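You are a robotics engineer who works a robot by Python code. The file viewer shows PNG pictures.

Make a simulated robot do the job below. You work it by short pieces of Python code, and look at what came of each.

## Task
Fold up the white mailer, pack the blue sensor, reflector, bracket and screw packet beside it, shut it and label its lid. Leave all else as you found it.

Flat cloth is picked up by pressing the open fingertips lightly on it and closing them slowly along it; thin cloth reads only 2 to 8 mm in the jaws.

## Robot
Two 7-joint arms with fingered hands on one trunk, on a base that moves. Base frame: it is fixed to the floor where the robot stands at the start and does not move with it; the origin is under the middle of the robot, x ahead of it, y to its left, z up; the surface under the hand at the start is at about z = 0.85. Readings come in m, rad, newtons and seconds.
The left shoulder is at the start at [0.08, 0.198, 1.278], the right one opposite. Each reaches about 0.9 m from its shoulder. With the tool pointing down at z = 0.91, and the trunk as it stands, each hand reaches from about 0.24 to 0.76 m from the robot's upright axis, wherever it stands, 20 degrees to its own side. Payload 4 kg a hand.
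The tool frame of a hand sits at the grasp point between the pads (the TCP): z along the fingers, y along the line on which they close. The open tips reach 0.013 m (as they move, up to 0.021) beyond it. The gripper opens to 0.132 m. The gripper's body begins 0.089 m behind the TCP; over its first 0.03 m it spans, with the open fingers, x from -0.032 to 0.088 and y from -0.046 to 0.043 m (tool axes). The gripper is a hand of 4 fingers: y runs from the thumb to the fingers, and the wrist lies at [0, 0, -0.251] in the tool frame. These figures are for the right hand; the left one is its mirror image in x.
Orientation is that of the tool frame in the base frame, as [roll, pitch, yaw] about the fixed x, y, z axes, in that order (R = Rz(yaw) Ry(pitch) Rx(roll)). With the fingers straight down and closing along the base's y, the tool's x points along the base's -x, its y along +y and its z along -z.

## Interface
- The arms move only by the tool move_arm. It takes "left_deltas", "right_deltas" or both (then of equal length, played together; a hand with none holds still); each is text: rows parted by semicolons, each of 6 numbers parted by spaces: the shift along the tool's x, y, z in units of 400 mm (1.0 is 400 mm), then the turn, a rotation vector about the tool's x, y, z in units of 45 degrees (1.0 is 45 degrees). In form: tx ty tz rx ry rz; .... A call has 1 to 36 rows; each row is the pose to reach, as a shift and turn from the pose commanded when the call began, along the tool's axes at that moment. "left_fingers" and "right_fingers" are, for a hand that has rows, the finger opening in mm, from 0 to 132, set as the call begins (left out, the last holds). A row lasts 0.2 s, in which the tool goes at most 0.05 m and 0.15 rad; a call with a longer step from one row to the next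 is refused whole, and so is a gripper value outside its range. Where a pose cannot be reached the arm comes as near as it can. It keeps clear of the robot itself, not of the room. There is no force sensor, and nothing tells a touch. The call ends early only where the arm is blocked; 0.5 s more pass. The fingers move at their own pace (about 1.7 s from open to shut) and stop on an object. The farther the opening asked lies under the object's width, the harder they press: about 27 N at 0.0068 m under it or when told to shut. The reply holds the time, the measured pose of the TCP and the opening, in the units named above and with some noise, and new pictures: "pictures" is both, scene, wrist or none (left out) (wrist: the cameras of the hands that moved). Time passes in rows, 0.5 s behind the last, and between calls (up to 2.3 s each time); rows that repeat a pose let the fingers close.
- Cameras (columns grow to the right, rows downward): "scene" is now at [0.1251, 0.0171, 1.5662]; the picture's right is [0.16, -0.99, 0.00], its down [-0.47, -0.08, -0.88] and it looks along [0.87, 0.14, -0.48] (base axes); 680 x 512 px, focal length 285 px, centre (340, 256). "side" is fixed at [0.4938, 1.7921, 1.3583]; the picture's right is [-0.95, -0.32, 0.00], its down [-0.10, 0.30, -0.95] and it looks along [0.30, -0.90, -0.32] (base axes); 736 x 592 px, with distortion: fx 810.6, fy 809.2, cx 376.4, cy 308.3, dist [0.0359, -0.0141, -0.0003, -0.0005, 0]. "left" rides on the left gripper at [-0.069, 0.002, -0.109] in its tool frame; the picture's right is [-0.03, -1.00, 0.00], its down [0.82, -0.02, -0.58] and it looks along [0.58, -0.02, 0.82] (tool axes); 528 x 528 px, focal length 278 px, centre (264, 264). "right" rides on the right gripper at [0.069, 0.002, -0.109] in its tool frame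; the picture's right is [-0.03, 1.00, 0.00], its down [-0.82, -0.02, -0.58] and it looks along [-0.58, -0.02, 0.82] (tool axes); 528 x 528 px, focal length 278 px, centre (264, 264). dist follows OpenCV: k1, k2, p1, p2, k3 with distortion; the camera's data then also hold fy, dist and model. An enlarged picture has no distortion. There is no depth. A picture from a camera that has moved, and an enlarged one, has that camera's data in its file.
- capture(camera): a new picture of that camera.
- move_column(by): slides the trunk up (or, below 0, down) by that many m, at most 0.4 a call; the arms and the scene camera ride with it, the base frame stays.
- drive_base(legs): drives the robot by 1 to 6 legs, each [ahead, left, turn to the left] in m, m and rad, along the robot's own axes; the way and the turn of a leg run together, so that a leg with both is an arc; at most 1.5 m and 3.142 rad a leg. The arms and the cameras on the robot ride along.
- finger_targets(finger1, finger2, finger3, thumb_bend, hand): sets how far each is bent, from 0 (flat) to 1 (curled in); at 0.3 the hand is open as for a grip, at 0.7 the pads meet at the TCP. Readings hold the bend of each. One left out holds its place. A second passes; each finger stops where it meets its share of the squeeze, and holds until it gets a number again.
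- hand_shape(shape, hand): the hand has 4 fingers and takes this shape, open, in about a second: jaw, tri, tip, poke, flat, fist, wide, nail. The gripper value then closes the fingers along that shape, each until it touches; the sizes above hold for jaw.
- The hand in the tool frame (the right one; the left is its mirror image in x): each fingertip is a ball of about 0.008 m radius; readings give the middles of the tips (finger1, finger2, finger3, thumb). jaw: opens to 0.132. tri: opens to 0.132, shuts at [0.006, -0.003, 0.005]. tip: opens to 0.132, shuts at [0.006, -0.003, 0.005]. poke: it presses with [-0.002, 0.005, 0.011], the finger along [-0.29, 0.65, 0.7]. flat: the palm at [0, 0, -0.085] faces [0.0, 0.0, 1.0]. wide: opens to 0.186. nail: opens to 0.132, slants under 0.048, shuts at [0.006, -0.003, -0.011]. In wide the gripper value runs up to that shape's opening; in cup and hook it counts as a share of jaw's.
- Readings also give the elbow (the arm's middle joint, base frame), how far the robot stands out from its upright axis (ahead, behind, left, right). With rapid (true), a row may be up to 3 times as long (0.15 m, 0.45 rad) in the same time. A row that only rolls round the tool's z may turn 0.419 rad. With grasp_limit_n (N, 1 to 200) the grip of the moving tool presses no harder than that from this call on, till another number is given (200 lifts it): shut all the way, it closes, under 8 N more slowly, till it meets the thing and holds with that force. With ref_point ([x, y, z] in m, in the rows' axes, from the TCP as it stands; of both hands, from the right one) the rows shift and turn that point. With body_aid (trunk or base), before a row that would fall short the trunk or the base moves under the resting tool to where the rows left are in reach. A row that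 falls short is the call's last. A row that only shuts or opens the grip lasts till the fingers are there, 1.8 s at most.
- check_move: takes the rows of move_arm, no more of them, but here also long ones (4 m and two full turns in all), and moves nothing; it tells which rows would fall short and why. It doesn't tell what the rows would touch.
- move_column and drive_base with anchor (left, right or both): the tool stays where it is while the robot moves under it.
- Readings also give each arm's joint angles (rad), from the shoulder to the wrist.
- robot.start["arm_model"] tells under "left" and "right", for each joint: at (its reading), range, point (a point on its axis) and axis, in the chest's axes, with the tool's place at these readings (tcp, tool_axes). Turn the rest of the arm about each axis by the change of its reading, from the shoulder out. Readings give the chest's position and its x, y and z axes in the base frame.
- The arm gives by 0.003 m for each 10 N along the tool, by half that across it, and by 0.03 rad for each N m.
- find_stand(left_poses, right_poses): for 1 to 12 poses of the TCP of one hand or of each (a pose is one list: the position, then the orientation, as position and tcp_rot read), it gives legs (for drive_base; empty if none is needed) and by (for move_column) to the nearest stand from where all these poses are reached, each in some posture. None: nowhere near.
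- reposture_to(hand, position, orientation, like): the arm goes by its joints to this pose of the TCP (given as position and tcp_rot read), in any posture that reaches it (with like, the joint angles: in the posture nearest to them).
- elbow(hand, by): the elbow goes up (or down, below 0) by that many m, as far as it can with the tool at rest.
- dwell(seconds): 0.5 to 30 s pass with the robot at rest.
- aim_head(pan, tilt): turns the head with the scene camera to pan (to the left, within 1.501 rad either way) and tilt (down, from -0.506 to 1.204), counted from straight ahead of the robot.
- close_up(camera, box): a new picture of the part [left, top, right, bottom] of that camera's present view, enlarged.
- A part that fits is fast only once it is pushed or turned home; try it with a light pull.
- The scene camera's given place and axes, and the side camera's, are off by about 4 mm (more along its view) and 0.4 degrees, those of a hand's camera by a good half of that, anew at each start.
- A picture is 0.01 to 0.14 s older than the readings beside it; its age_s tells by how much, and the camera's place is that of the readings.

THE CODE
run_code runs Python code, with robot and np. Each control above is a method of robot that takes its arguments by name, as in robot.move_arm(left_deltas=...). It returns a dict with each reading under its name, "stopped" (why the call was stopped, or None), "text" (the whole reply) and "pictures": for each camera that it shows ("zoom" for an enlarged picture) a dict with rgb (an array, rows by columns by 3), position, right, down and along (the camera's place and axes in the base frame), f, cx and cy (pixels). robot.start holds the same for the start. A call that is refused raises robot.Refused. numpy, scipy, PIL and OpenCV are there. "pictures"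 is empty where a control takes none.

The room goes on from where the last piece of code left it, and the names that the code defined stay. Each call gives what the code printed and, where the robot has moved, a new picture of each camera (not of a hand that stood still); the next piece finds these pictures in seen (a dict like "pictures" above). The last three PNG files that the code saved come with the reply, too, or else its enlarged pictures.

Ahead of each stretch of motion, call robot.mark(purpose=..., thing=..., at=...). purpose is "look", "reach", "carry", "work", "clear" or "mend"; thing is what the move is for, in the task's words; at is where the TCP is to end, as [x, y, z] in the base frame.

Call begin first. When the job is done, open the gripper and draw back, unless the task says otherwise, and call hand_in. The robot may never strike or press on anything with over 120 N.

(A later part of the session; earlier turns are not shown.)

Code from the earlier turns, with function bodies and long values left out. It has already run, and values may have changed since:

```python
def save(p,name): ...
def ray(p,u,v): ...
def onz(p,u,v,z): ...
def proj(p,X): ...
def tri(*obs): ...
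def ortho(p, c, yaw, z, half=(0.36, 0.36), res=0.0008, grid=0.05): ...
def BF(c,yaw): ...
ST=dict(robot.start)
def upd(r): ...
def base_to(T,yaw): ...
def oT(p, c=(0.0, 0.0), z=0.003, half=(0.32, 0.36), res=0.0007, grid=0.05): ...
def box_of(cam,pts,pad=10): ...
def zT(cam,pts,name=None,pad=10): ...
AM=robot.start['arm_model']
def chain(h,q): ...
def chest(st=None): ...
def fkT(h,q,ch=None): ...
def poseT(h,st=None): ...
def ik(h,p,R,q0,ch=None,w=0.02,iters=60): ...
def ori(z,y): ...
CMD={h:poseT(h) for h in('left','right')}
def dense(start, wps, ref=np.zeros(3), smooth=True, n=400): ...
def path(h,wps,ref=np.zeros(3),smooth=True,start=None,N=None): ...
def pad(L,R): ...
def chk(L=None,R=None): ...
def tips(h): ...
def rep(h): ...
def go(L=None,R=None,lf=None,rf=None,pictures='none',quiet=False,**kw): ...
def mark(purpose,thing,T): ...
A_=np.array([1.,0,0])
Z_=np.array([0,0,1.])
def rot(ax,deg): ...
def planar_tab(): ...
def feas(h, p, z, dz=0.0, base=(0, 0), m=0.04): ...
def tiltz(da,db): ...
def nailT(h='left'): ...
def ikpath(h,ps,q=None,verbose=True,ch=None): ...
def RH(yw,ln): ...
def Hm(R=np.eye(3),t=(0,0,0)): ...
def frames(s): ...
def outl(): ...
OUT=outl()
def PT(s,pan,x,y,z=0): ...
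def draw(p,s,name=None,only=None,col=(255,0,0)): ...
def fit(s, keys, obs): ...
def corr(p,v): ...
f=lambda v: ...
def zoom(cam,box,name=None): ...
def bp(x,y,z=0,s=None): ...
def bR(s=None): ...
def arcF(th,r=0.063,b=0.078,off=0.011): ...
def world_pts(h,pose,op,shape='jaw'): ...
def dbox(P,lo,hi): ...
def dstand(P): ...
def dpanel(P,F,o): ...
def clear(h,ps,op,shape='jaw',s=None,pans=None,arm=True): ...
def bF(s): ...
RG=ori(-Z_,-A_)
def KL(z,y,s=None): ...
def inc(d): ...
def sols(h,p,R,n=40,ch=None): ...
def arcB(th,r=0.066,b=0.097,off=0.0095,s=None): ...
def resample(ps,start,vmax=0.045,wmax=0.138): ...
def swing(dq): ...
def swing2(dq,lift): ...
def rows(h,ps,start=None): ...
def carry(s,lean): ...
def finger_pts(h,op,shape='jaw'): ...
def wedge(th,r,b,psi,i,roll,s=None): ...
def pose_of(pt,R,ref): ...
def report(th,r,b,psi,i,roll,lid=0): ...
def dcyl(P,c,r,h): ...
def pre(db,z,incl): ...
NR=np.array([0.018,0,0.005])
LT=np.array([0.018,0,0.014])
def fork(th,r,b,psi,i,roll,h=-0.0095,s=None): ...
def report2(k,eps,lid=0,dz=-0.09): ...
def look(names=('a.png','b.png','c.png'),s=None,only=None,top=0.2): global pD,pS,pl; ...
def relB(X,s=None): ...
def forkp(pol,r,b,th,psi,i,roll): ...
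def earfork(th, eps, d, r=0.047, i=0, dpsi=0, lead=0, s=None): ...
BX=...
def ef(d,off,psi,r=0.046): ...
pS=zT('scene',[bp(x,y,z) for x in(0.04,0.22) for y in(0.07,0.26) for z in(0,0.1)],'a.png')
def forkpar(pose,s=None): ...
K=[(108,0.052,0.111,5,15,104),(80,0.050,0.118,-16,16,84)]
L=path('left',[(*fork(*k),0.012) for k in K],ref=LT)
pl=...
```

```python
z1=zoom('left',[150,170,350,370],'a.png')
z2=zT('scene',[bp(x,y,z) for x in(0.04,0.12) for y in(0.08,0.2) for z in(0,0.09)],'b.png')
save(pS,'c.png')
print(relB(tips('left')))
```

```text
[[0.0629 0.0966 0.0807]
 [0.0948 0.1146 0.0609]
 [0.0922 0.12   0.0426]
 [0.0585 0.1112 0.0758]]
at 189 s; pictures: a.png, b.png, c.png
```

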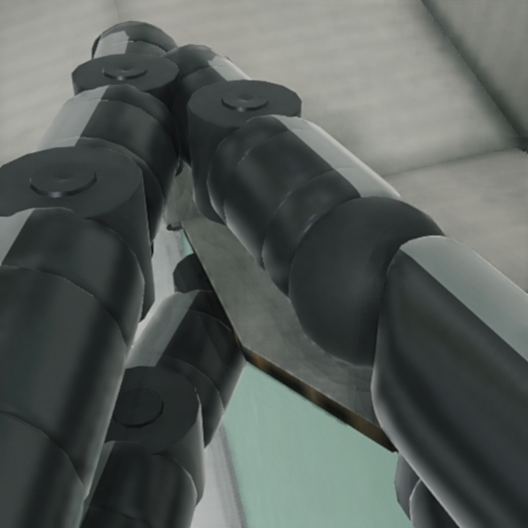

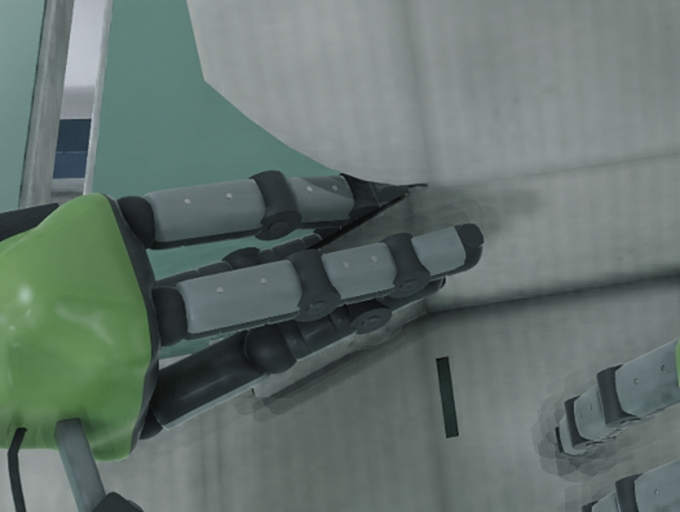

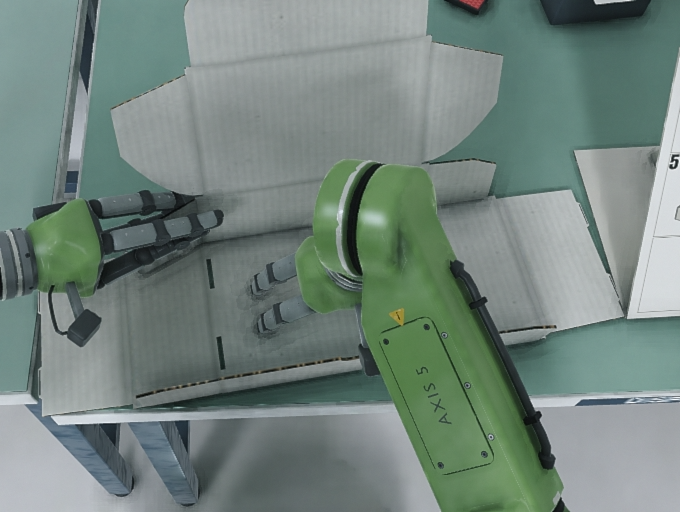

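```python
obs=[(pS,43,415,'iL',0.078,0.0705),(pS,209,259,'base',0.056,0.1118),(pS,212,288,'base',0.025,0.1118),(pS,219,337,'base',-0.025,0.1118),(pS,222,369,'base',-0.056,0.1118),
(pS,623,316,'iR',0.078,-0.0705),(pS,571,189,'iR',0.078,0.0705),(pS,111,110,'fL',0.07,-0.118),(pS,503,56,'fR',0.07,0.118),(pS,495,163,'eBR',0.0723,0.058),(pS,479,158,'eBR',0.048,0.071),
(pl,443,295,'eBL',0.071,-0.004,0),(z1,243,356,'eBL',0.0723,-0.058,0),(z2,428,186,'back',0.0777,0.1065,0),(z2,205,80,'fL',0.07,-0.062),(z2,250,391,'eBL',0.0723,-0.006)]
s=fit(BX,['a','b','yaw','back','lid','eBL'],obs);BX.update(s)
print(forkpar(poseT('left')))
K=[(70,0.051,0.126,-22,17,76)]
L=path('left',[(*fork(*k),0.012) for k in K],ref=LT)
print(len(L));Q=clear('left',L,0,'flat')
mark('clear','white mailer back wall',L[-1][0]);go(L)
look(top=0.28);save(pS,'a.png')
pl=robot.capture(camera='left')['pictures']['left'];draw(pl,BX,'c.png');
```

```text
{'a': -0.1119, 'b': -0.0734, 'yaw': 6.4245, 'back': 77.9675, 'lid': -3.2903, 'eBL': 28.888} res mm [ 1.8  0.7  1.2  1.1  1.6  2.4  2.   0.7  0.7  0.6  5.2  6.8 17.8  4.8  1.5  7.9]
{'th': np.float64(81.37671726116662), 'r': np.float64(0.05163728432094894), 'b': np.float64(0.1187124040568244), 'psi': np.float64(-15.875594603881408), 'i': np.float64(16.425325711927), 'roll': np.float64(88.58014068282944)}
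2
left ik err 0.0 {'table': '30@0'}
TEXT ["left joints allow a turn about the tool's z of: [2.094, -3.84]"]
left at [-0.0465  0.067   0.0576] err mm [-1.6456 -0.6023  3.4534] rot err [-0.0016  0.0019 -0.0006] open 0.0 
 q [0.284, -0.182, 0.164, 1.569, 1.721, -1.758, -0.873] elbow [-0.4269  0.1954  0.1951] 
 tips tool [[-0.0181, 0.0307, 0.0162], [0.0182, 0.0098, 0.0142], [0.0175, -0.0094, 0.0143], [-0.0181, 0.0214, 0.0045]] 
 tips T [[-48.8, 36.2, 81.7], [-22.5, 59.7, 59.0], [-28.2, 65.1, 41.4], [-55.4, 49.0, 77.7]]
at 190 s; pictures: scene, left, side, b.png, a.png, c.png
```

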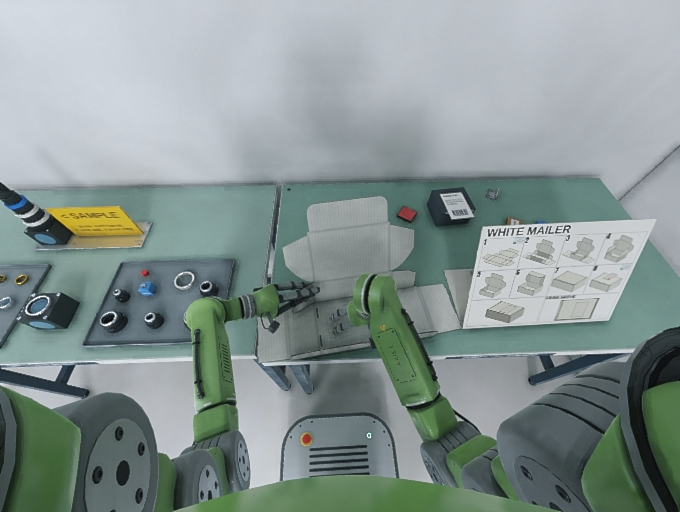

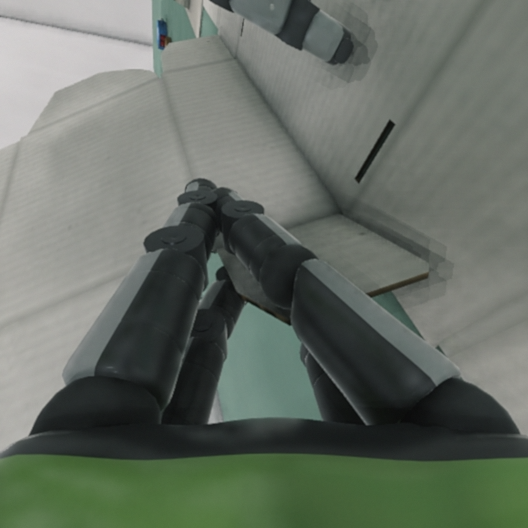

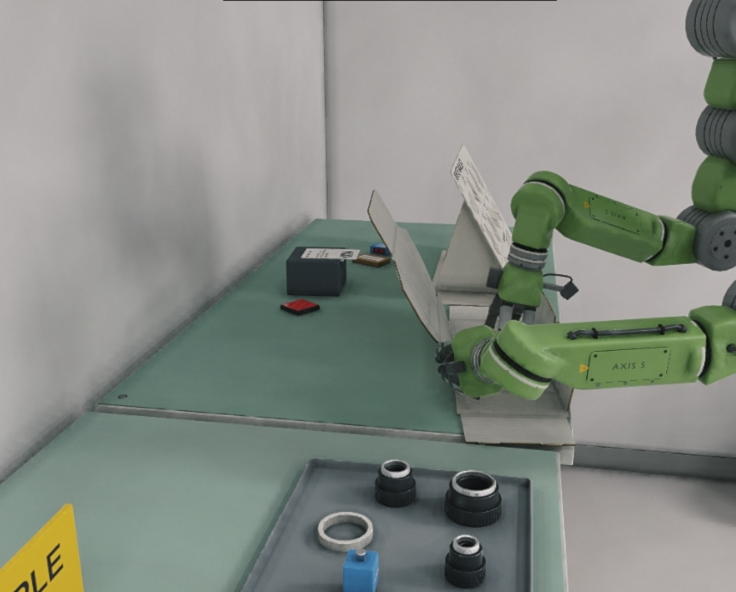

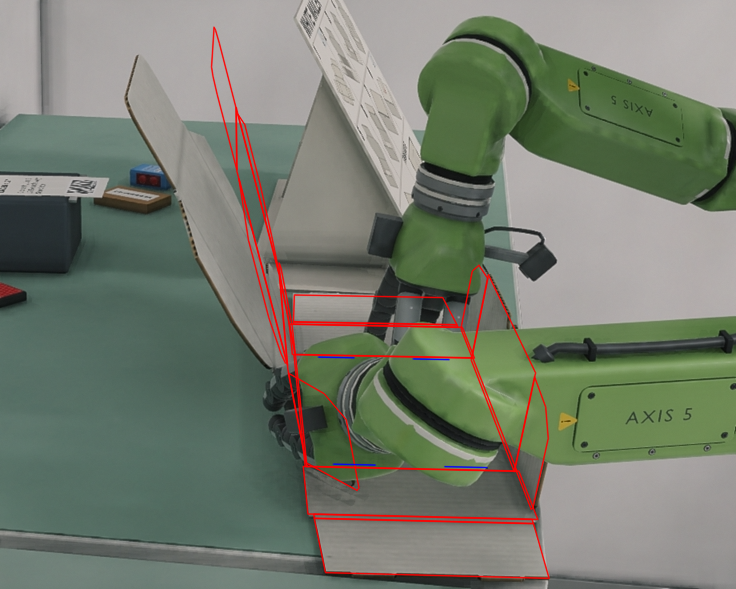

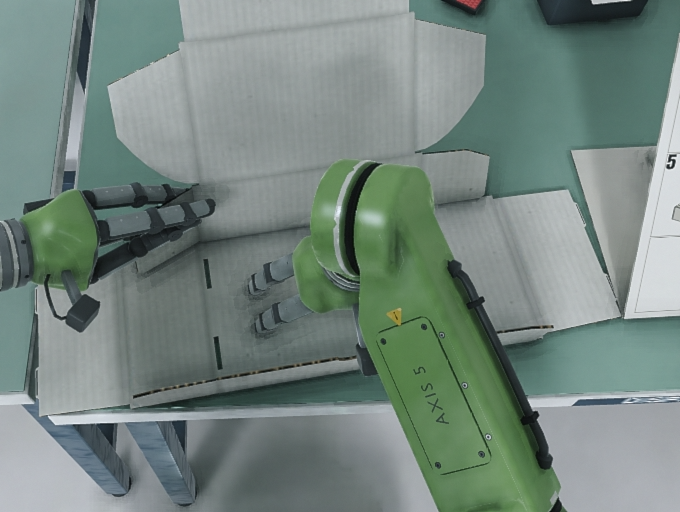

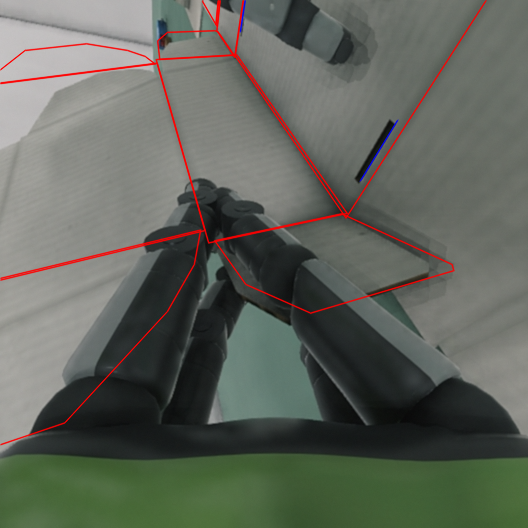

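```python
z1=zoom('left',[170,170,470,470],'a.png')
z2=zT('scene',[bp(x,y,z) for x in(0.04,0.12) for y in(0.08,0.2) for z in(0,0.09)],'b.png')
z3=zT('scene',[bp(x,y,z) for x in(0.04,0.2) for y in(-0.08,-0.2) for z in(0,0.2)],'c.png')
```

```text
at 190 s; pictures: a.png, b.png, c.png
```

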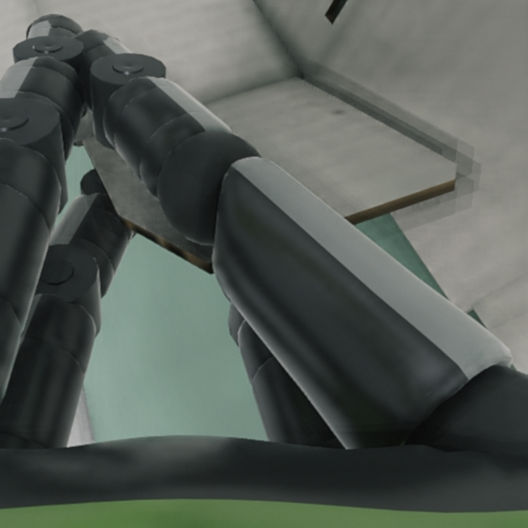

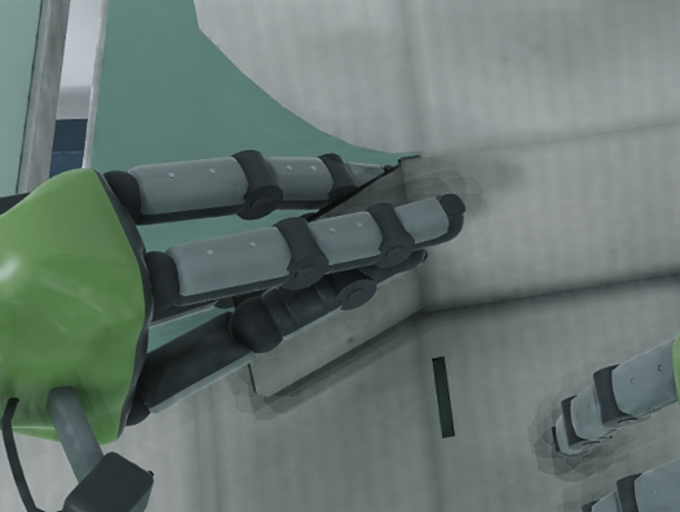

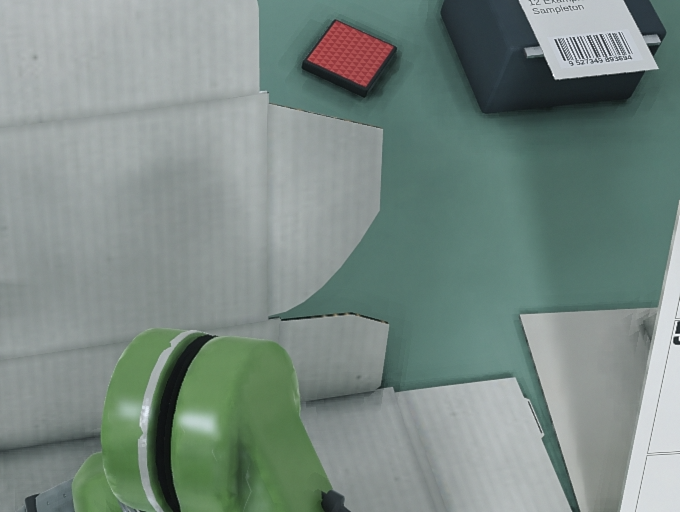

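```python
obs=[(z2,438,358,'base',0.056,0.1118),(z2,448,437,'base',0.025,0.1118),(z3,516,377,'iR',0.078,0.0705),(z3,383,128,'fR',0.07,0.118),(z3,380,209,'fR',0.07,0.062),(z3,389,323,'eBR',0.0723,0.058),(z3,357,314,'eBR',0.048,0.071,0),(z3,268,93,'lid',0.1487,-0.1065),
(z2,420,156,'back',0.0777,0.1065,0),(z2,198,28,'fL',0.07,-0.062),(z2,259,393,'eBL',0.0723,-0.006),(z1,455,184,'eBL',0.0723,-0.006,0),(z1,213,270,'eBL',0.0723,-0.058,0),(z1,131,229,'eBL',0.048,-0.071,0)]
s=fit(BX,['a','b','back','lid','eBL'],obs);BX.update(s)
print(forkpar(poseT('left')))
F=frames(BX);P,rr=world_pts('left',poseT('left'),0,'flat')
for n in('eBL','back','fL'):
    d=dpanel(P,F[n],OUT[n])-rr;print(n,[round(d[i*10:i*10+10].min()*1000,1) for i in range(4)])
draw(z1,BX,'a.png');draw(z2,BX,'b.png');draw(z3,BX,'c.png');
```

```text
{'a': -0.1116, 'b': -0.0734, 'back': 69.7858, 'lid': -8.7351, 'eBL': 30.2402} res mm [1.5 2.  1.4 0.8 3.1 1.  2.7 0.6 2.8 2.5 1.7 3.7 1.6 2.4]
{'th': np.float64(73.35524726279468), 'r': np.float64(0.05303746004052379), 'b': np.float64(0.12565624812977172), 'psi': np.float64(-20.893570348377846), 'i': np.float64(18.23396573451348), 'roll': np.float64(82.72948699560033)}
eBL [np.float64(19.0), np.float64(-1.5), np.float64(3.1), np.float64(2.0)]
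back [np.float64(19.6), np.float64(0.5), np.float64(6.6), np.float64(23.5)]
fL [np.float64(20.9), np.float64(7.2), np.float64(30.9), np.float64(27.3)]
at 190 s; pictures: a.png, b.png, c.png
```

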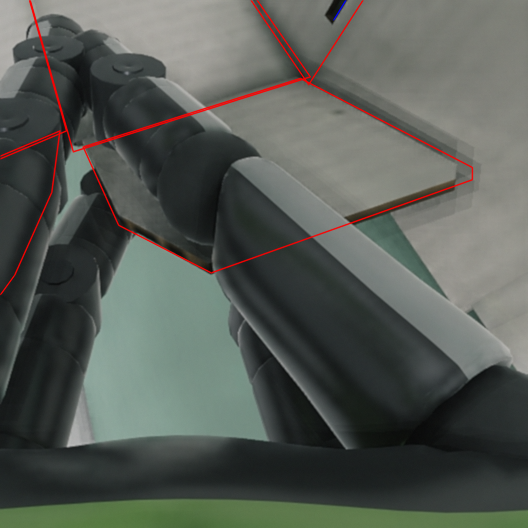

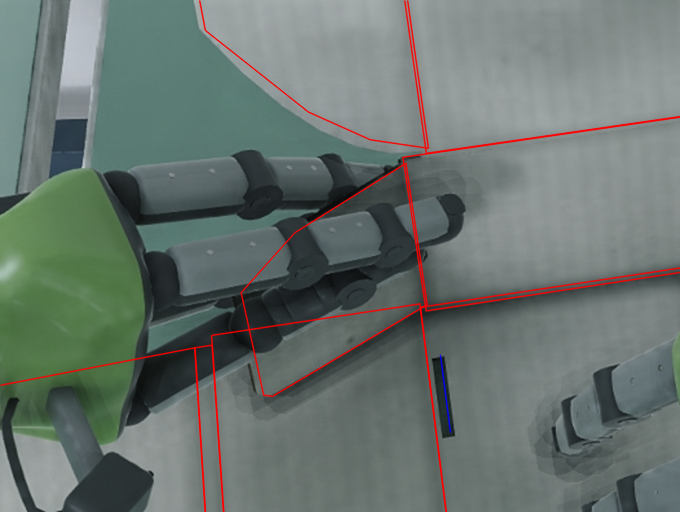

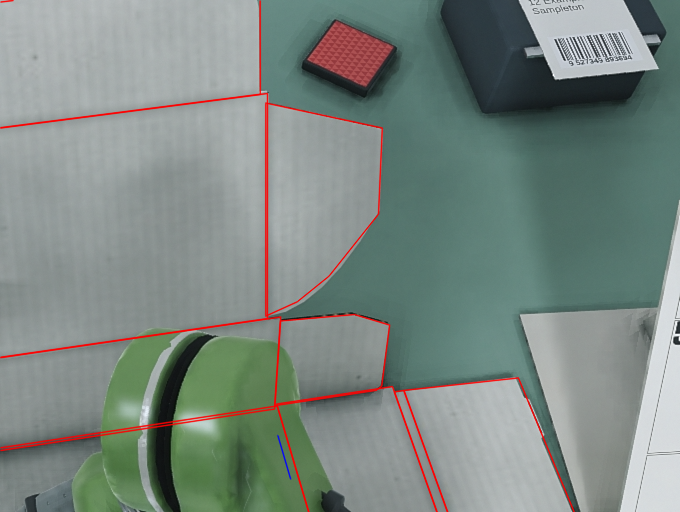

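```python
K=[(81,0.050,0.116,-12,17,86),(93,0.050,0.110,10,17,94),(106,0.050,0.109,12,16,104),(125,0.050,0.107,12,13,118),(143,0.050,0.106,13,14,126)]
for k,e,l in zip(K,(22,3,0,0,0),(-9,-9,-9,-25,-48)):report2(k,e,l,0)
L=path('left',[(*fork(*k),0.008) for k in K],ref=LT)
print(len(L));Q=clear('left',L,0,'flat',s=dict(BX,back=125),pans=['oL','iL','base','eFL','front']);chk(L)
for th,lid in((121,-22),(130,-35),(137,-45),(137,-55)):
    print(th,lid,end=' ');clear('right',[poseT('right')],0.132,s=dict(BX,back=th,lid=lid),pans=['lid','tuck','back','fR'])
Pl,rl=world_pts('left',L[-1],0,'flat');Pr,rr=world_pts('right',poseT('right'),0.132)
print((np.linalg.norm(Pl[:,None]-Pr[None],axis=2)-rl[:,None]-rr[None]).min())
```

```text
(81, 0.05, 0.116, -12, 17, 86) 22 reach 0.516 n 24 {'eBLU': 0, 'eBLL': -2, 'backL': -1, 'fLL': 3, 'lidL': 11}
(93, 0.05, 0.11, 10, 17, 94) 3 reach 0.567 n 19 {'eBLU': -1, 'eBLL': 1, 'backL': 0, 'fLU': 13, 'fLL': 5, 'lidL': 9}
(106, 0.05, 0.109, 12, 16, 104) 0 reach 0.552 n 19 {'eBLU': 0, 'eBLL': 1, 'backU': 14, 'backL': 0, 'fLU': 10, 'fLL': 7, 'lidL': 9}
(125, 0.05, 0.107, 12, 13, 118) 0 reach 0.538 n 20 {'eBLU': 1, 'eBLL': 1, 'backU': 11, 'backL': -1, 'fLU': 11, 'fLL': 6, 'lidU': 13, 'lidL': 10}
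(143, 0.05, 0.106, 13, 14, 126) 0 reach 0.518 n 24 {'table': 12, 'eBLU': 1, 'eBLL': -1, 'backU': 7, 'backL': -2, 'fLU': 10, 'fLL': 0, 'lidU': 9, 'lidL': 11, 'oL': 14, 'iL': 9}
10
left ik err 0.0002 {'table': '12@9', 'oL': '14@9', 'iL': '9@9', 'base': '22@9'}
10 rows: every row is in reach
left fingertips at the last pose, as now bent (base frame): [[0.66, 0.659, 0.894], [0.699, 0.674, 0.898], [0.707, 0.682, 0.884], [0.66, 0.675, 0.89]]
121 -22 right ik err 0.0001 {'table': '1@0', 'lid': '-2@0', 'tuck': '-6@0', 'back': '16@0', 'fR': '29@0'}
130 -35 right ik err 0.0001 {'table': '1@0', 'lid': '-8@0', 'tuck': '-2@0', 'back': '5@0', 'fR': '22@0'}
137 -45 right ik err 0.0001 {'table': '1@0', 'lid': '-12@0', 'tuck': '2@0', 'back': '-2@0', 'fR': '17@0'}
137 -55 right ik err 0.0001 {'table': '1@0', 'lid': '-3@0', 'back': '-2@0', 'fR': '17@0'}
0.01865969738047419
at 190 s; pictures: scene, side
```

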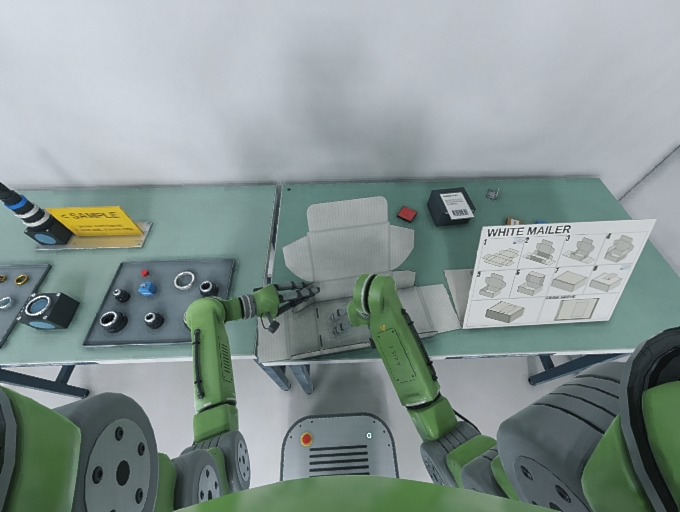

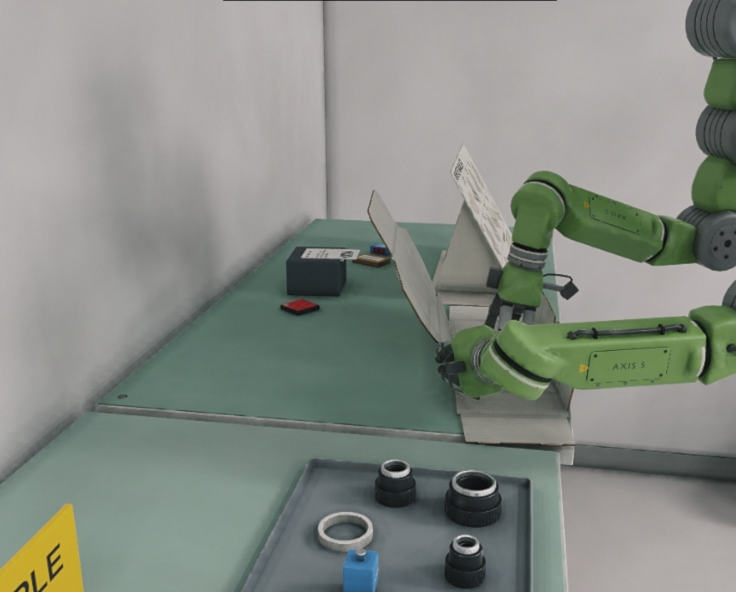

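```python
p0,R0=CMD['right'];piv=p0+R0@NR;yb=R0[:,1]
def leanR(d):
    R=rot(yb,-d)@R0;return (piv-R@NR,R)
for d in(8,12,15):
    ps=leanR(d);ps=(ps[0]+[-0.002,0,0.008],ps[1]);print(d,ps[1][:,2])
    for th,lid in((137,-30),(137,-40)):
        clear('right',[ps],0.132,s=dict(BX,back=th,lid=lid),pans=['lid','tuck','back','front'])
Rr=[leanR(12*min(1,(i+1)/6)) for i in range(len(L))]
chk(L,Rr)
Pr,rr=world_pts('right',Rr[-1],0.132)
print((np.linalg.norm(Pl[:,None]-Pr[None],axis=2)-rl[:,None]-rr[None]).min())
```

```text
8 [ 0.3225  0.0447 -0.9455]
right ik err 0.0001 {'table': '1@0', 'lid': '-12@0', 'tuck': '-19@0', 'back': '2@0', 'front': '10@0'}
right ik err 0.0001 {'table': '1@0', 'lid': '-2@0', 'tuck': '19@0', 'back': '2@0', 'front': '10@0'}
12 [ 0.387   0.0536 -0.9205]
right ik err 0.0 {'table': '1@0', 'lid': '-8@0', 'tuck': '-1@0', 'back': '4@0', 'front': '11@0'}
right ik err 0.0 {'table': '1@0', 'lid': '4@0', 'back': '4@0', 'front': '11@0'}
15 [ 0.4342  0.0601 -0.8988]
right ik err 0.0001 {'table': '1@0', 'lid': '-2@0', 'tuck': '12@0', 'back': '5@0', 'front': '12@0'}
right ik err 0.0001 {'table': '1@0', 'lid': '5@0', 'back': '5@0', 'front': '12@0'}
10 rows: every row is in reach
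left fingertips at the last pose, as now bent (base frame): [[0.66, 0.659, 0.894], [0.699, 0.674, 0.898], [0.707, 0.682, 0.884], [0.66, 0.675, 0.89]]
right fingertips at the last pose, as now bent (base frame): [[0.656, 0.622, 0.852], [0.687, 0.632, 0.867], [0.731, 0.49, 0.867], [0.699, 0.481, 0.852]]
0.01696610696749456
at 190 s; pictures: scene, side
```

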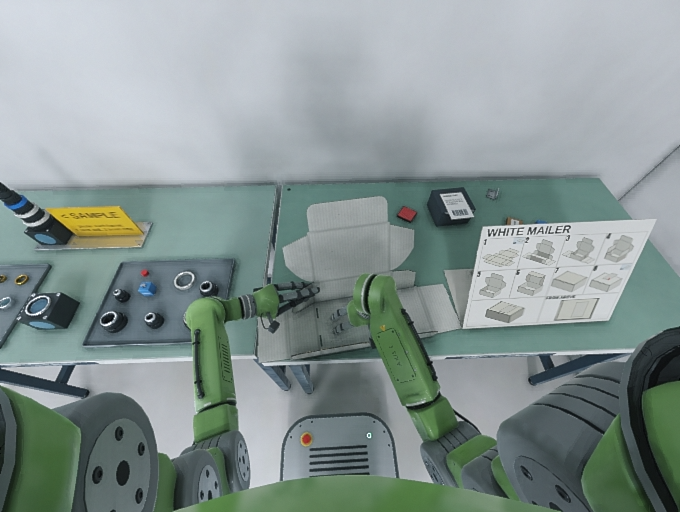

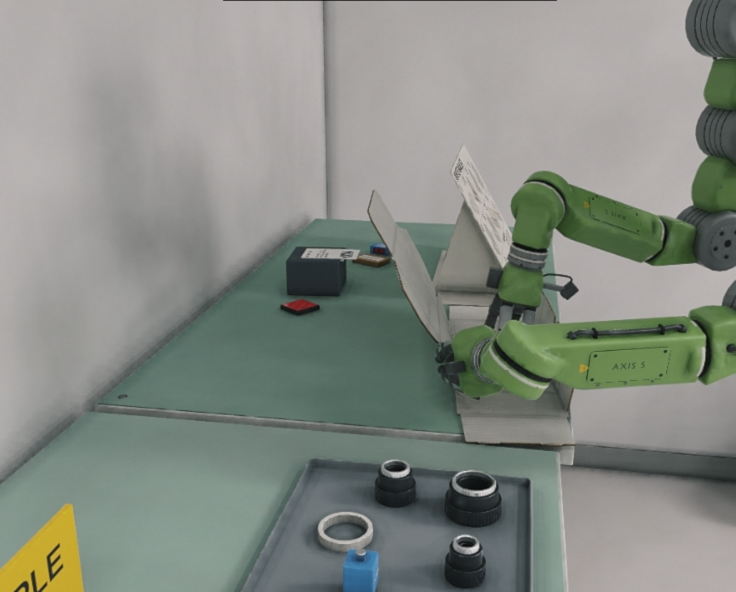

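```python
L=path('left',[(*fork(*k),0.006) for k in K],ref=LT)
Rr=[leanR(17*min(1,(i+1)/7)) for i in range(len(L))]
if 'every row' in chk(L,Rr):
    mark('work','white mailer back wall',L[-1][0]);go(L,Rr)
    upd(robot.dwell(seconds=5))
    BX.update(back=135,eBL=0,lid=-28);look(top=0.28)
    pl=robot.capture(camera='left')['pictures']['left'];draw(pl,BX,'c.png');print(forkpar(poseT('left')))
```

```text
13 rows: every row is in reach
left fingertips at the last pose, as now bent (base frame): [[0.66, 0.659, 0.894], [0.699, 0.674, 0.898], [0.707, 0.682, 0.884], [0.66, 0.675, 0.89]]
right fingertips at the last pose, as now bent (base frame): [[0.656, 0.622, 0.852], [0.686, 0.631, 0.87], [0.73, 0.49, 0.869], [0.699, 0.481, 0.852]]
TEXT ["left joints allow a turn about the tool's z of: [1.222, -4.712]", "right joints allow a turn about the tool's z of: [1.571, -4.363]"]
left at [-0.0958  0.0517  0.0399] err mm [2.7456 1.178  5.5608] rot err [-0.0017 -0.0196  0.008 ] open 0.0 
 q [0.298, -0.133, 0.086, 1.497, 1.902, -2.011, -1.689] elbow [-0.4219  0.1944  0.1907] 
 tips tool [[-0.0183, 0.0321, 0.0162], [0.0182, 0.0098, 0.0142], [0.0186, -0.0099, 0.0157], [-0.0181, 0.0214, 0.0045]] 
 tips T [[-125.4, 25.8, 49.0], [-83.6, 34.3, 53.1], [-72.5, 39.9, 37.8], [-121.5, 40.6, 44.6]]
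right at [-0.1171 -0.0839  0.0227] err mm [-4.02   -1.5105  8.8348] rot err [-0.0014  0.0066  0.0007] open 0.1318 
 q [-0.466, -0.386, 0.058, 2.159, 2.498, 1.641, 1.398] elbow [-0.5045 -0.238   0.1987] 
 tips tool [[0.0183, 0.0737, 0.0053], [-0.0176, 0.0743, 0.0043], [-0.018, -0.073, 0.0054], [0.0185, -0.0743, 0.005]] 
 tips T [[-140.9, -12.8, 9.5], [-109.9, -7.9, 27.0], [-88.7, -153.7, 26.3], [-120.8, -159.4, 9.7]]
{'th': np.float64(137.23777421565023), 'r': np.float64(0.05344976427524502), 'b': np.float64(0.1048049073233268), 'psi': np.float64(10.8754964642667), 'i': np.float64(15.534231799110945), 'roll': np.float64(124.49207305844895)}
at 198 s; pictures: scene, right, left, side, a.png, b.png, c.png
```

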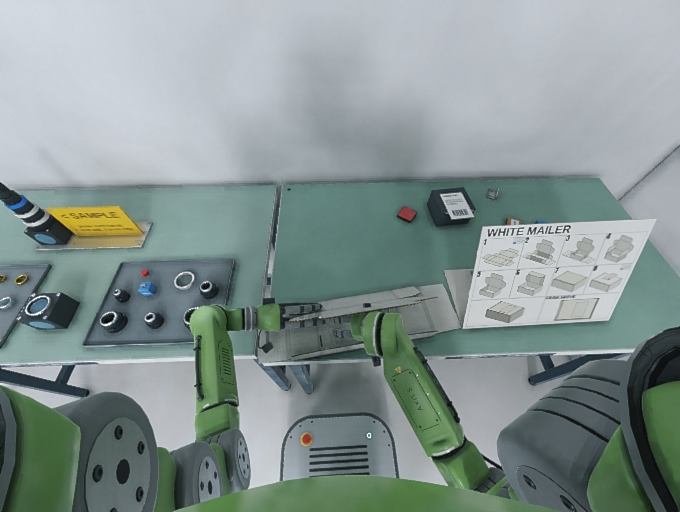

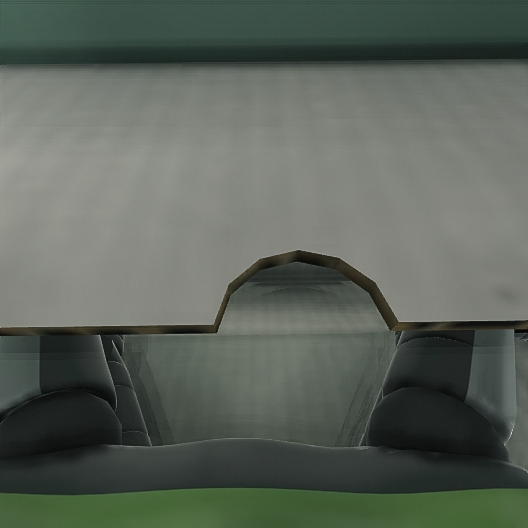

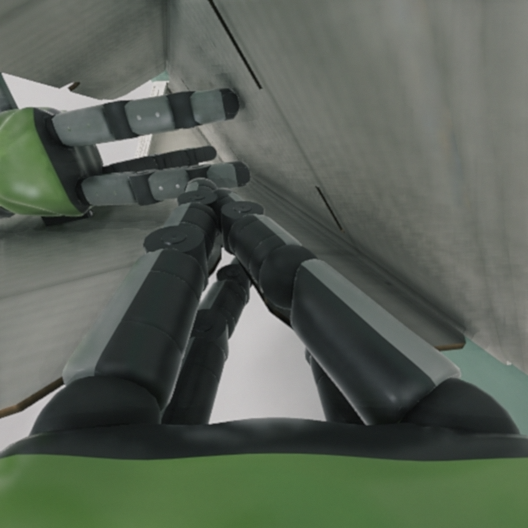

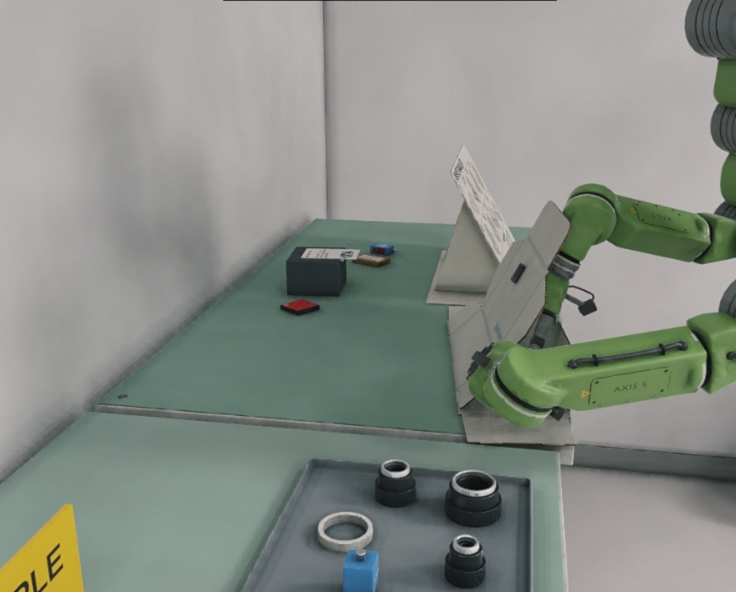

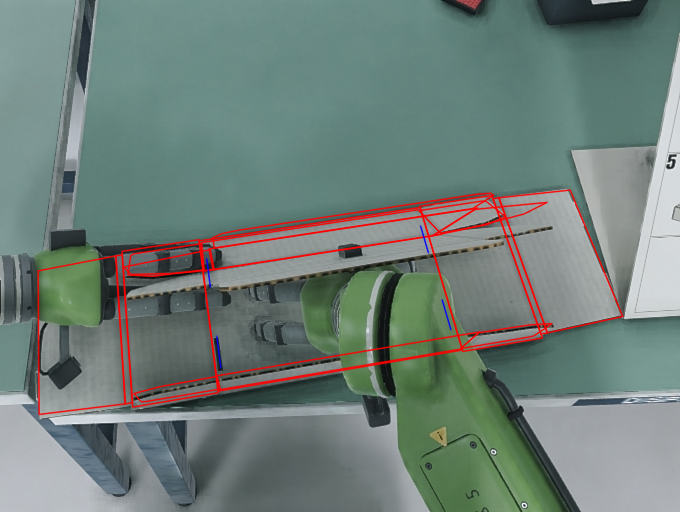

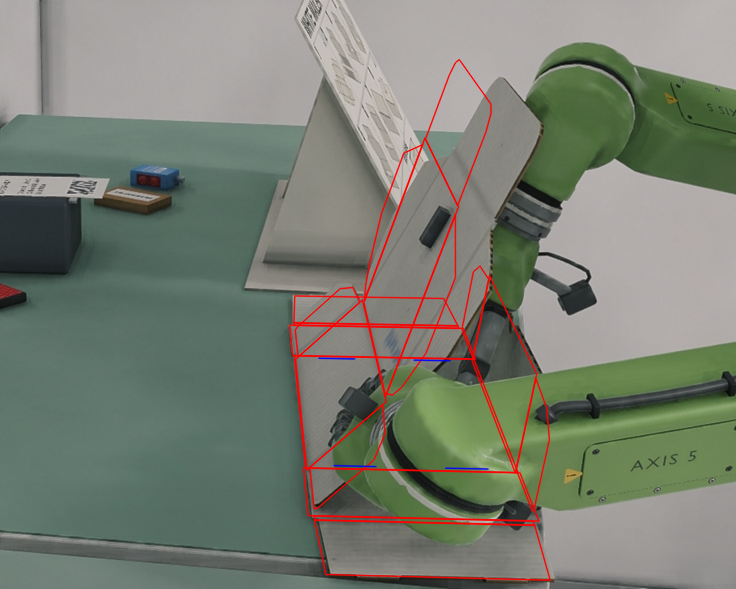

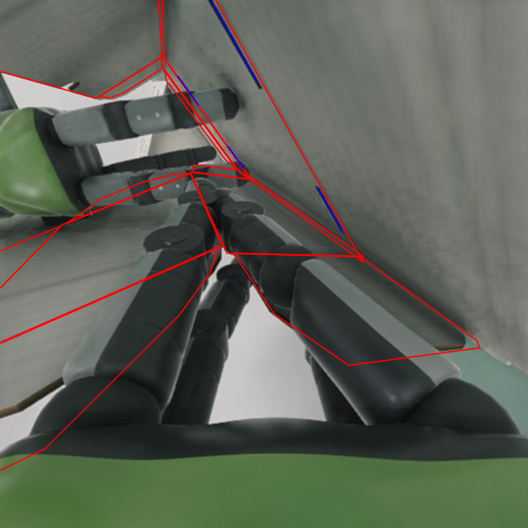

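```python
BX.update(a=-0.1125,b=-0.073,yaw=6.9)
RGi=ori(-Z_,A_)
Rb=bR(BX)
for nm,R in(('RG',RG),('RGi',RGi)):
    print('left',nm,sols('left',bp(0,0.22,0.06),Rb@R),sols('left',bp(0,0.09,0.055),Rb@R))
    print('right',nm,sols('right',bp(0,-0.21,0.06),Rb@R),sols('right',bp(0,-0.09,0.055),Rb@R))
print(np.array(AM['left']['range']).round(2).tolist(),np.array(AM['right']['range']).round(2).tolist())
sT=dict(BX,a=-0.135,b=-0.05,yaw=12)
for io in(0,15,30):
  for x in(1,-1):
    z=np.array([0,-np.cos(np.radians(io)),-np.sin(np.radians(io))]);R=bR(sT)@ori(z,np.cross(z,A_*x))
    print(io,x,sols('left',bp(-0.065,0.265,-0.03,sT),R),'|',sols('left',bp(0,0.125,0.095,sT),R))
print(ST['robot x, y, heading'],[ (k,ST[k]) for k in ST if 'stand' in k or 'chest' in k])
```

```text
left RG [array([-0.16, -0.29,  0.41,  1.91,  1.91,  2.79, -0.95]), array([-0.16, -0.35,  0.52,  1.85,  1.17, -2.72, -1.69])] [array([-0.52, -0.53,  1.23,  1.08,  0.8 , -2.23, -1.7 ]), array([-0.52, -0.65,  1.52,  0.79,  2.46,  2.05, -0.05])]
right RG [array([ 0.23, -0.17,  0.52,  1.65,  1.12, -2.67, -2.37]), array([ 0.23,  0.02,  0.15,  1.88,  1.86,  2.84, -1.63])] [array([-0.12, -0.19,  0.42,  1.78,  1.98,  2.71, -1.16]), array([-0.12, -0.18,  0.4 ,  1.79,  1.16, -2.72, -1.98])]
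left RGi [array([-0.16, -0.53,  0.84,  1.63,  1.01, -2.53,  1.29]), array([-0.16, -0.25,  0.34,  1.96,  1.87,  2.83,  2.16])] [array([-0.52, -0.5 ,  1.16,  1.14,  0.82, -2.27,  1.46]), array([-0.52, -0.24,  0.64,  1.55,  2.11,  2.56,  2.75])]
right RGi [array([ 0.23, -0.09,  0.37,  1.75,  1.95,  2.75,  1.6 ]), array([ 0.23, -0.38,  0.92,  1.36,  0.94, -2.45,  0.59])] [array([-0.12, -0.76,  1.54,  0.9 ,  0.69, -2.06,  0.69]), array([-0.12, -0.15,  0.35,  1.82,  1.95,  2.74,  1.95])]
[[-1.87, 1.87], [-1.15, 2.16], [-0.45, 1.66], [0.03, 2.57], [-2.86, 2.86], [-2.86, 2.86], [-3.0, 3.0]] [[-1.87, 1.87], [-1.15, 2.16], [-0.45, 1.66], [0.03, 2.57], [-2.86, 2.86], [-2.86, 2.86], [-3.0, 3.0]]
0 1 [array([ 1.1 ,  0.03,  0.51,  0.09,  2.06, -2.83, -1.43]), array([ 1.1 ,  0.04,  0.51,  0.09,  2.67,  2.83, -0.83])] | [array([ 0.52, -0.24,  0.04,  1.57,  2.4 , -2.39, -0.89]), array([ 0.52, -0.14, -0.17,  1.68, -2.53,  2.39,  0.46])]
0 -1 [array([ 1.1 ,  0.04,  0.51,  0.09,  2.05, -2.83,  1.7 ]), array([1.1 , 0.04, 0.52, 0.08, 2.67, 2.82, 2.32])] | [array([ 0.52, -0.46,  0.5 ,  1.26,  2.38, -2.38,  2.18]), array([ 0.52, -0.14, -0.18,  1.68, -2.53,  2.39, -2.68])]
15 1 [array([ 1.08, -0.39,  0.83,  0.54,  2.06, -2.84, -1.21]), array([ 1.08, -0.4 ,  0.89,  0.46,  2.69,  2.77, -0.59])] | [array([ 0.48, -0.22, -0.1 ,  1.9 , -2.7 ,  2.32,  0.65]), array([ 0.49, -0.53,  0.51,  1.53,  2.12, -2.29, -0.87])]
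15 -1 [array([ 1.08, -0.4 ,  0.85,  0.51,  2.03, -2.82,  1.9 ]), array([ 1.08, -0.4 ,  0.9 ,  0.45,  2.7 ,  2.76,  2.56])] | [array([ 0.49, -0.99,  1.63,  0.49,  1.93, -2.1 ,  1.79]), array([ 0.48, -0.31,  0.08,  1.8 , -2.7 ,  2.32, -2.5 ])]
30 1 [array([ 1.02, -0.62,  0.89,  0.93,  2.77,  2.63, -0.3 ]), array([ 1.02, -0.65,  0.97,  0.85,  1.75, -2.58, -1.33])] | [array([ 0.39, -0.44,  0.27,  1.9 ,  1.89, -2.27, -0.69]), array([ 0.39, -0.81,  0.96,  1.44, -2.84,  2.15,  0.75])]
30 -1 [array([ 1.02, -0.47,  0.53,  1.24,  2.02, -2.84,  2.13]), array([ 1.02, -0.47,  0.53,  1.24,  2.61,  2.84,  2.72])] | [array([ 0.39, -0.7 ,  0.75,  1.59,  1.82, -2.19,  2.32]), array([ 0.39, -0.81,  0.95,  1.44, -2.84,  2.15, -2.39])]
[0.2877, 0.5734, 0.167] [('stands out', [0.45, 0.275, 0.34, 0.301]), ('chest position', [0.287, 0.5722, 1.3775]), ('chest axes', [[0.9869, 0.1615, 0.0004], [-0.1615, 0.9869, -0.0005], [-0.0005, 0.0004, 1.0]])]
at 198 s; pictures: none, as the robot has not moved
```

```python
Rb=bR(BX)
w1=fork(110,0.052,0.109,7,15,106);w2=fork(82,0.051,0.120,-14,17,86)
w3=fork(78,0.052,0.150,-27,24,84,h=0.008)
R4=Rb@ori([0.2,-0.7,-0.68],np.cross([0.2,-0.7,-0.68],[0.9,-0.3,0.2]))
w4=(bp(0.035,0.20,0.07),R4)
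w5=(bp(0.0,0.232,0.066)+Rb@RG@LT,Rb@RG)
L=path('left',[(*w1,0.016),(*w2,0.014),(*w3,0.02),(*w4,0.03),(*w5,0.04)],ref=LT)
print(len(L))
sl=dict(BX,back=78,lid=-10,eBL=35)
Q=clear('left',L[7:],0,'flat',s=sl,pans=['fL','eFL','oL','iL','lid']);chk(L)
F=frames(sl)
for i,ps in enumerate(L):
    P,rr=world_pts('left',ps,0,'flat')
    print(i,relB(ps[0]+ps[1]@LT).round(3),[[round((dpanel(P,frames(dict(sl,eBL=e))['eBL'],OUT['eBL'])-rr)[sl_].min()*1000) for sl_ in(slice(0,10),slice(10,30),slice(30,40))] for e in(30,55)],round((dpanel(P,F['fL'],OUT['fL'])-rr).min()*1000))
```

```text
23
left ik err 0.0001 {}
23 rows: every row is in reach
left fingertips at the last pose, as now bent (base frame): [[0.59, 0.796, 0.902], [0.622, 0.768, 0.904], [0.639, 0.773, 0.904], [0.6, 0.799, 0.914]]
0 [0.054 0.106 0.048] [[37, -9, 7], [13, -9, -9]] 40
1 [0.063 0.108 0.053] [[29, -9, 2], [7, -5, -6]] 28
2 [0.072 0.11  0.054] [[25, -8, -2], [6, -8, -9]] 18
3 [0.083 0.113 0.053] [[21, -8, -5], [4, -8, -9]] 9
4 [0.092 0.117 0.051] [[16, -7, -6], [2, -6, -6]] 5
5 [0.092 0.127 0.052] [[18, -2, -1], [3, -1, -9]] 9
6 [0.083 0.144 0.054] [[22, -3, 9], [3, 8, -7]] 21
7 [0.074 0.158 0.056] [[25, -5, 15], [2, 13, -8]] 33
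8 [0.064 0.171 0.06 ] [[29, -7, 21], [2, 17, -1]] 44
9 [0.054 0.183 0.065] [[34, -3, 31], [7, 20, 17]] 56
10 [0.044 0.193 0.068] [[42, 9, 43], [23, 24, 34]] 68
11 [0.036 0.2   0.07 ] [[51, 19, 54], [37, 28, 47]] 79
12 [0.031 0.202 0.07 ] [[58, 24, 61], [45, 30, 54]] 84
13 [0.027 0.204 0.07 ] [[64, 29, 66], [53, 33, 61]] 90
14 [0.023 0.206 0.069] [[70, 34, 72], [61, 37, 68]] 95
15 [0.019 0.207 0.068] [[76, 36, 77], [68, 40, 74]] 99
16 [0.015 0.209 0.067] [[81, 39, 81], [75, 43, 80]] 100
17 [0.012 0.21  0.065] [[85, 41, 85], [81, 47, 84]] 97
18 [0.009 0.211 0.064] [[89, 43, 88], [86, 50, 88]] 93
19 [0.006 0.212 0.061] [[93, 45, 88], [91, 51, 92]] 89
20 [0.004 0.213 0.059] [[95, 45, 88], [95, 52, 94]] 86
21 [0.002 0.214 0.056] [[97, 44, 86], [98, 52, 93]] 83
22 [-0.     0.214  0.052] [[98, 42, 82], [100, 49, 90]] 81
at 198 s; pictures: scene, side
```

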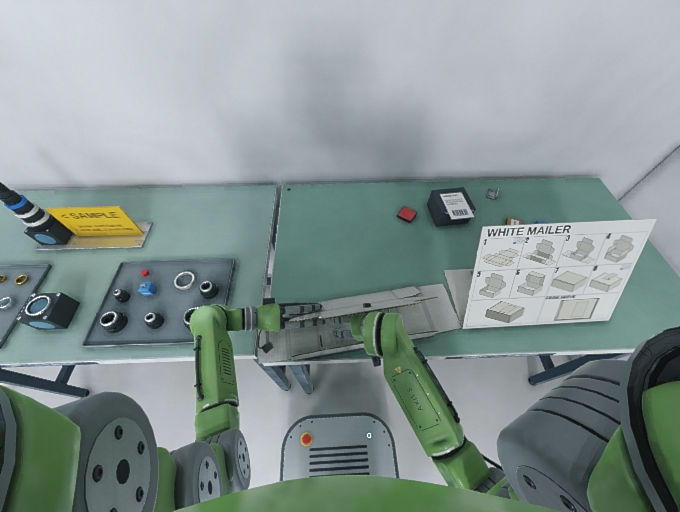

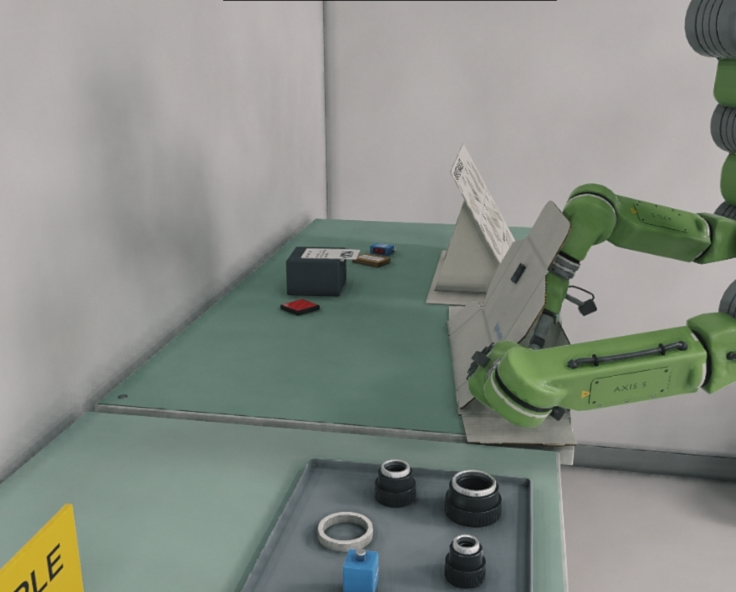

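```python
upd(robot.dwell(seconds=20))
mark('clear','white mailer back wall',L[-1][0]);go(L)
mark('reach','white mailer left ears',L[-1][0])
upd(robot.hand_shape(shape='wide',hand='left'));rep('left')
BX.update(back=78,eBL=40,lid=-10);look(top=0.28)
pl=robot.capture(camera='left')['pictures']['left'];draw(pl,BX,'c.png');
```

```text
TEXT ["left joints allow a turn about the tool's z of: [1.396, -5.061]"]
left at [-0.1428  0.1559  0.0684] err mm [-2.3812 -1.4109  2.4   ] rot err [0.0018 0.0018 0.0033] open 0.0 
 q [-0.134, -0.36, 0.515, 1.885, 1.225, -2.786, -1.656] elbow [-0.4283  0.1949  0.2127] 
 tips tool [[-0.0175, 0.0315, 0.0161], [0.0182, 0.0098, 0.0142], [0.0178, -0.0089, 0.0139], [-0.0181, 0.0206, 0.0042]] 
 tips T [[-176.2, 169.4, 52.4], [-150.3, 136.7, 54.2], [-131.7, 139.4, 54.5], [-165.4, 171.3, 64.3]]
left at [-0.1416  0.1567  0.0689] err mm [-1.2313 -0.5877  2.9   ] rot err [ 0.0001 -0.0006  0.0033] open 0.1769 
 q [-0.133, -0.36, 0.517, 1.881, 1.229, -2.789, -1.656] elbow [-0.4279  0.1925  0.216 ] 
 tips tool [[-0.0171, 0.0936, -0.0054], [0.019, 0.1003, -0.0117], [0.0181, -0.1002, -0.0105], [-0.0185, -0.0963, -0.0101]] 
 tips T [[-236.6, 162.1, 74.2], [-238.8, 125.5, 80.5], [-39.9, 151.1, 79.5], [-48.3, 187.0, 79.1]]
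at 224 s; pictures: scene, left, side, a.png, b.png, c.png
```

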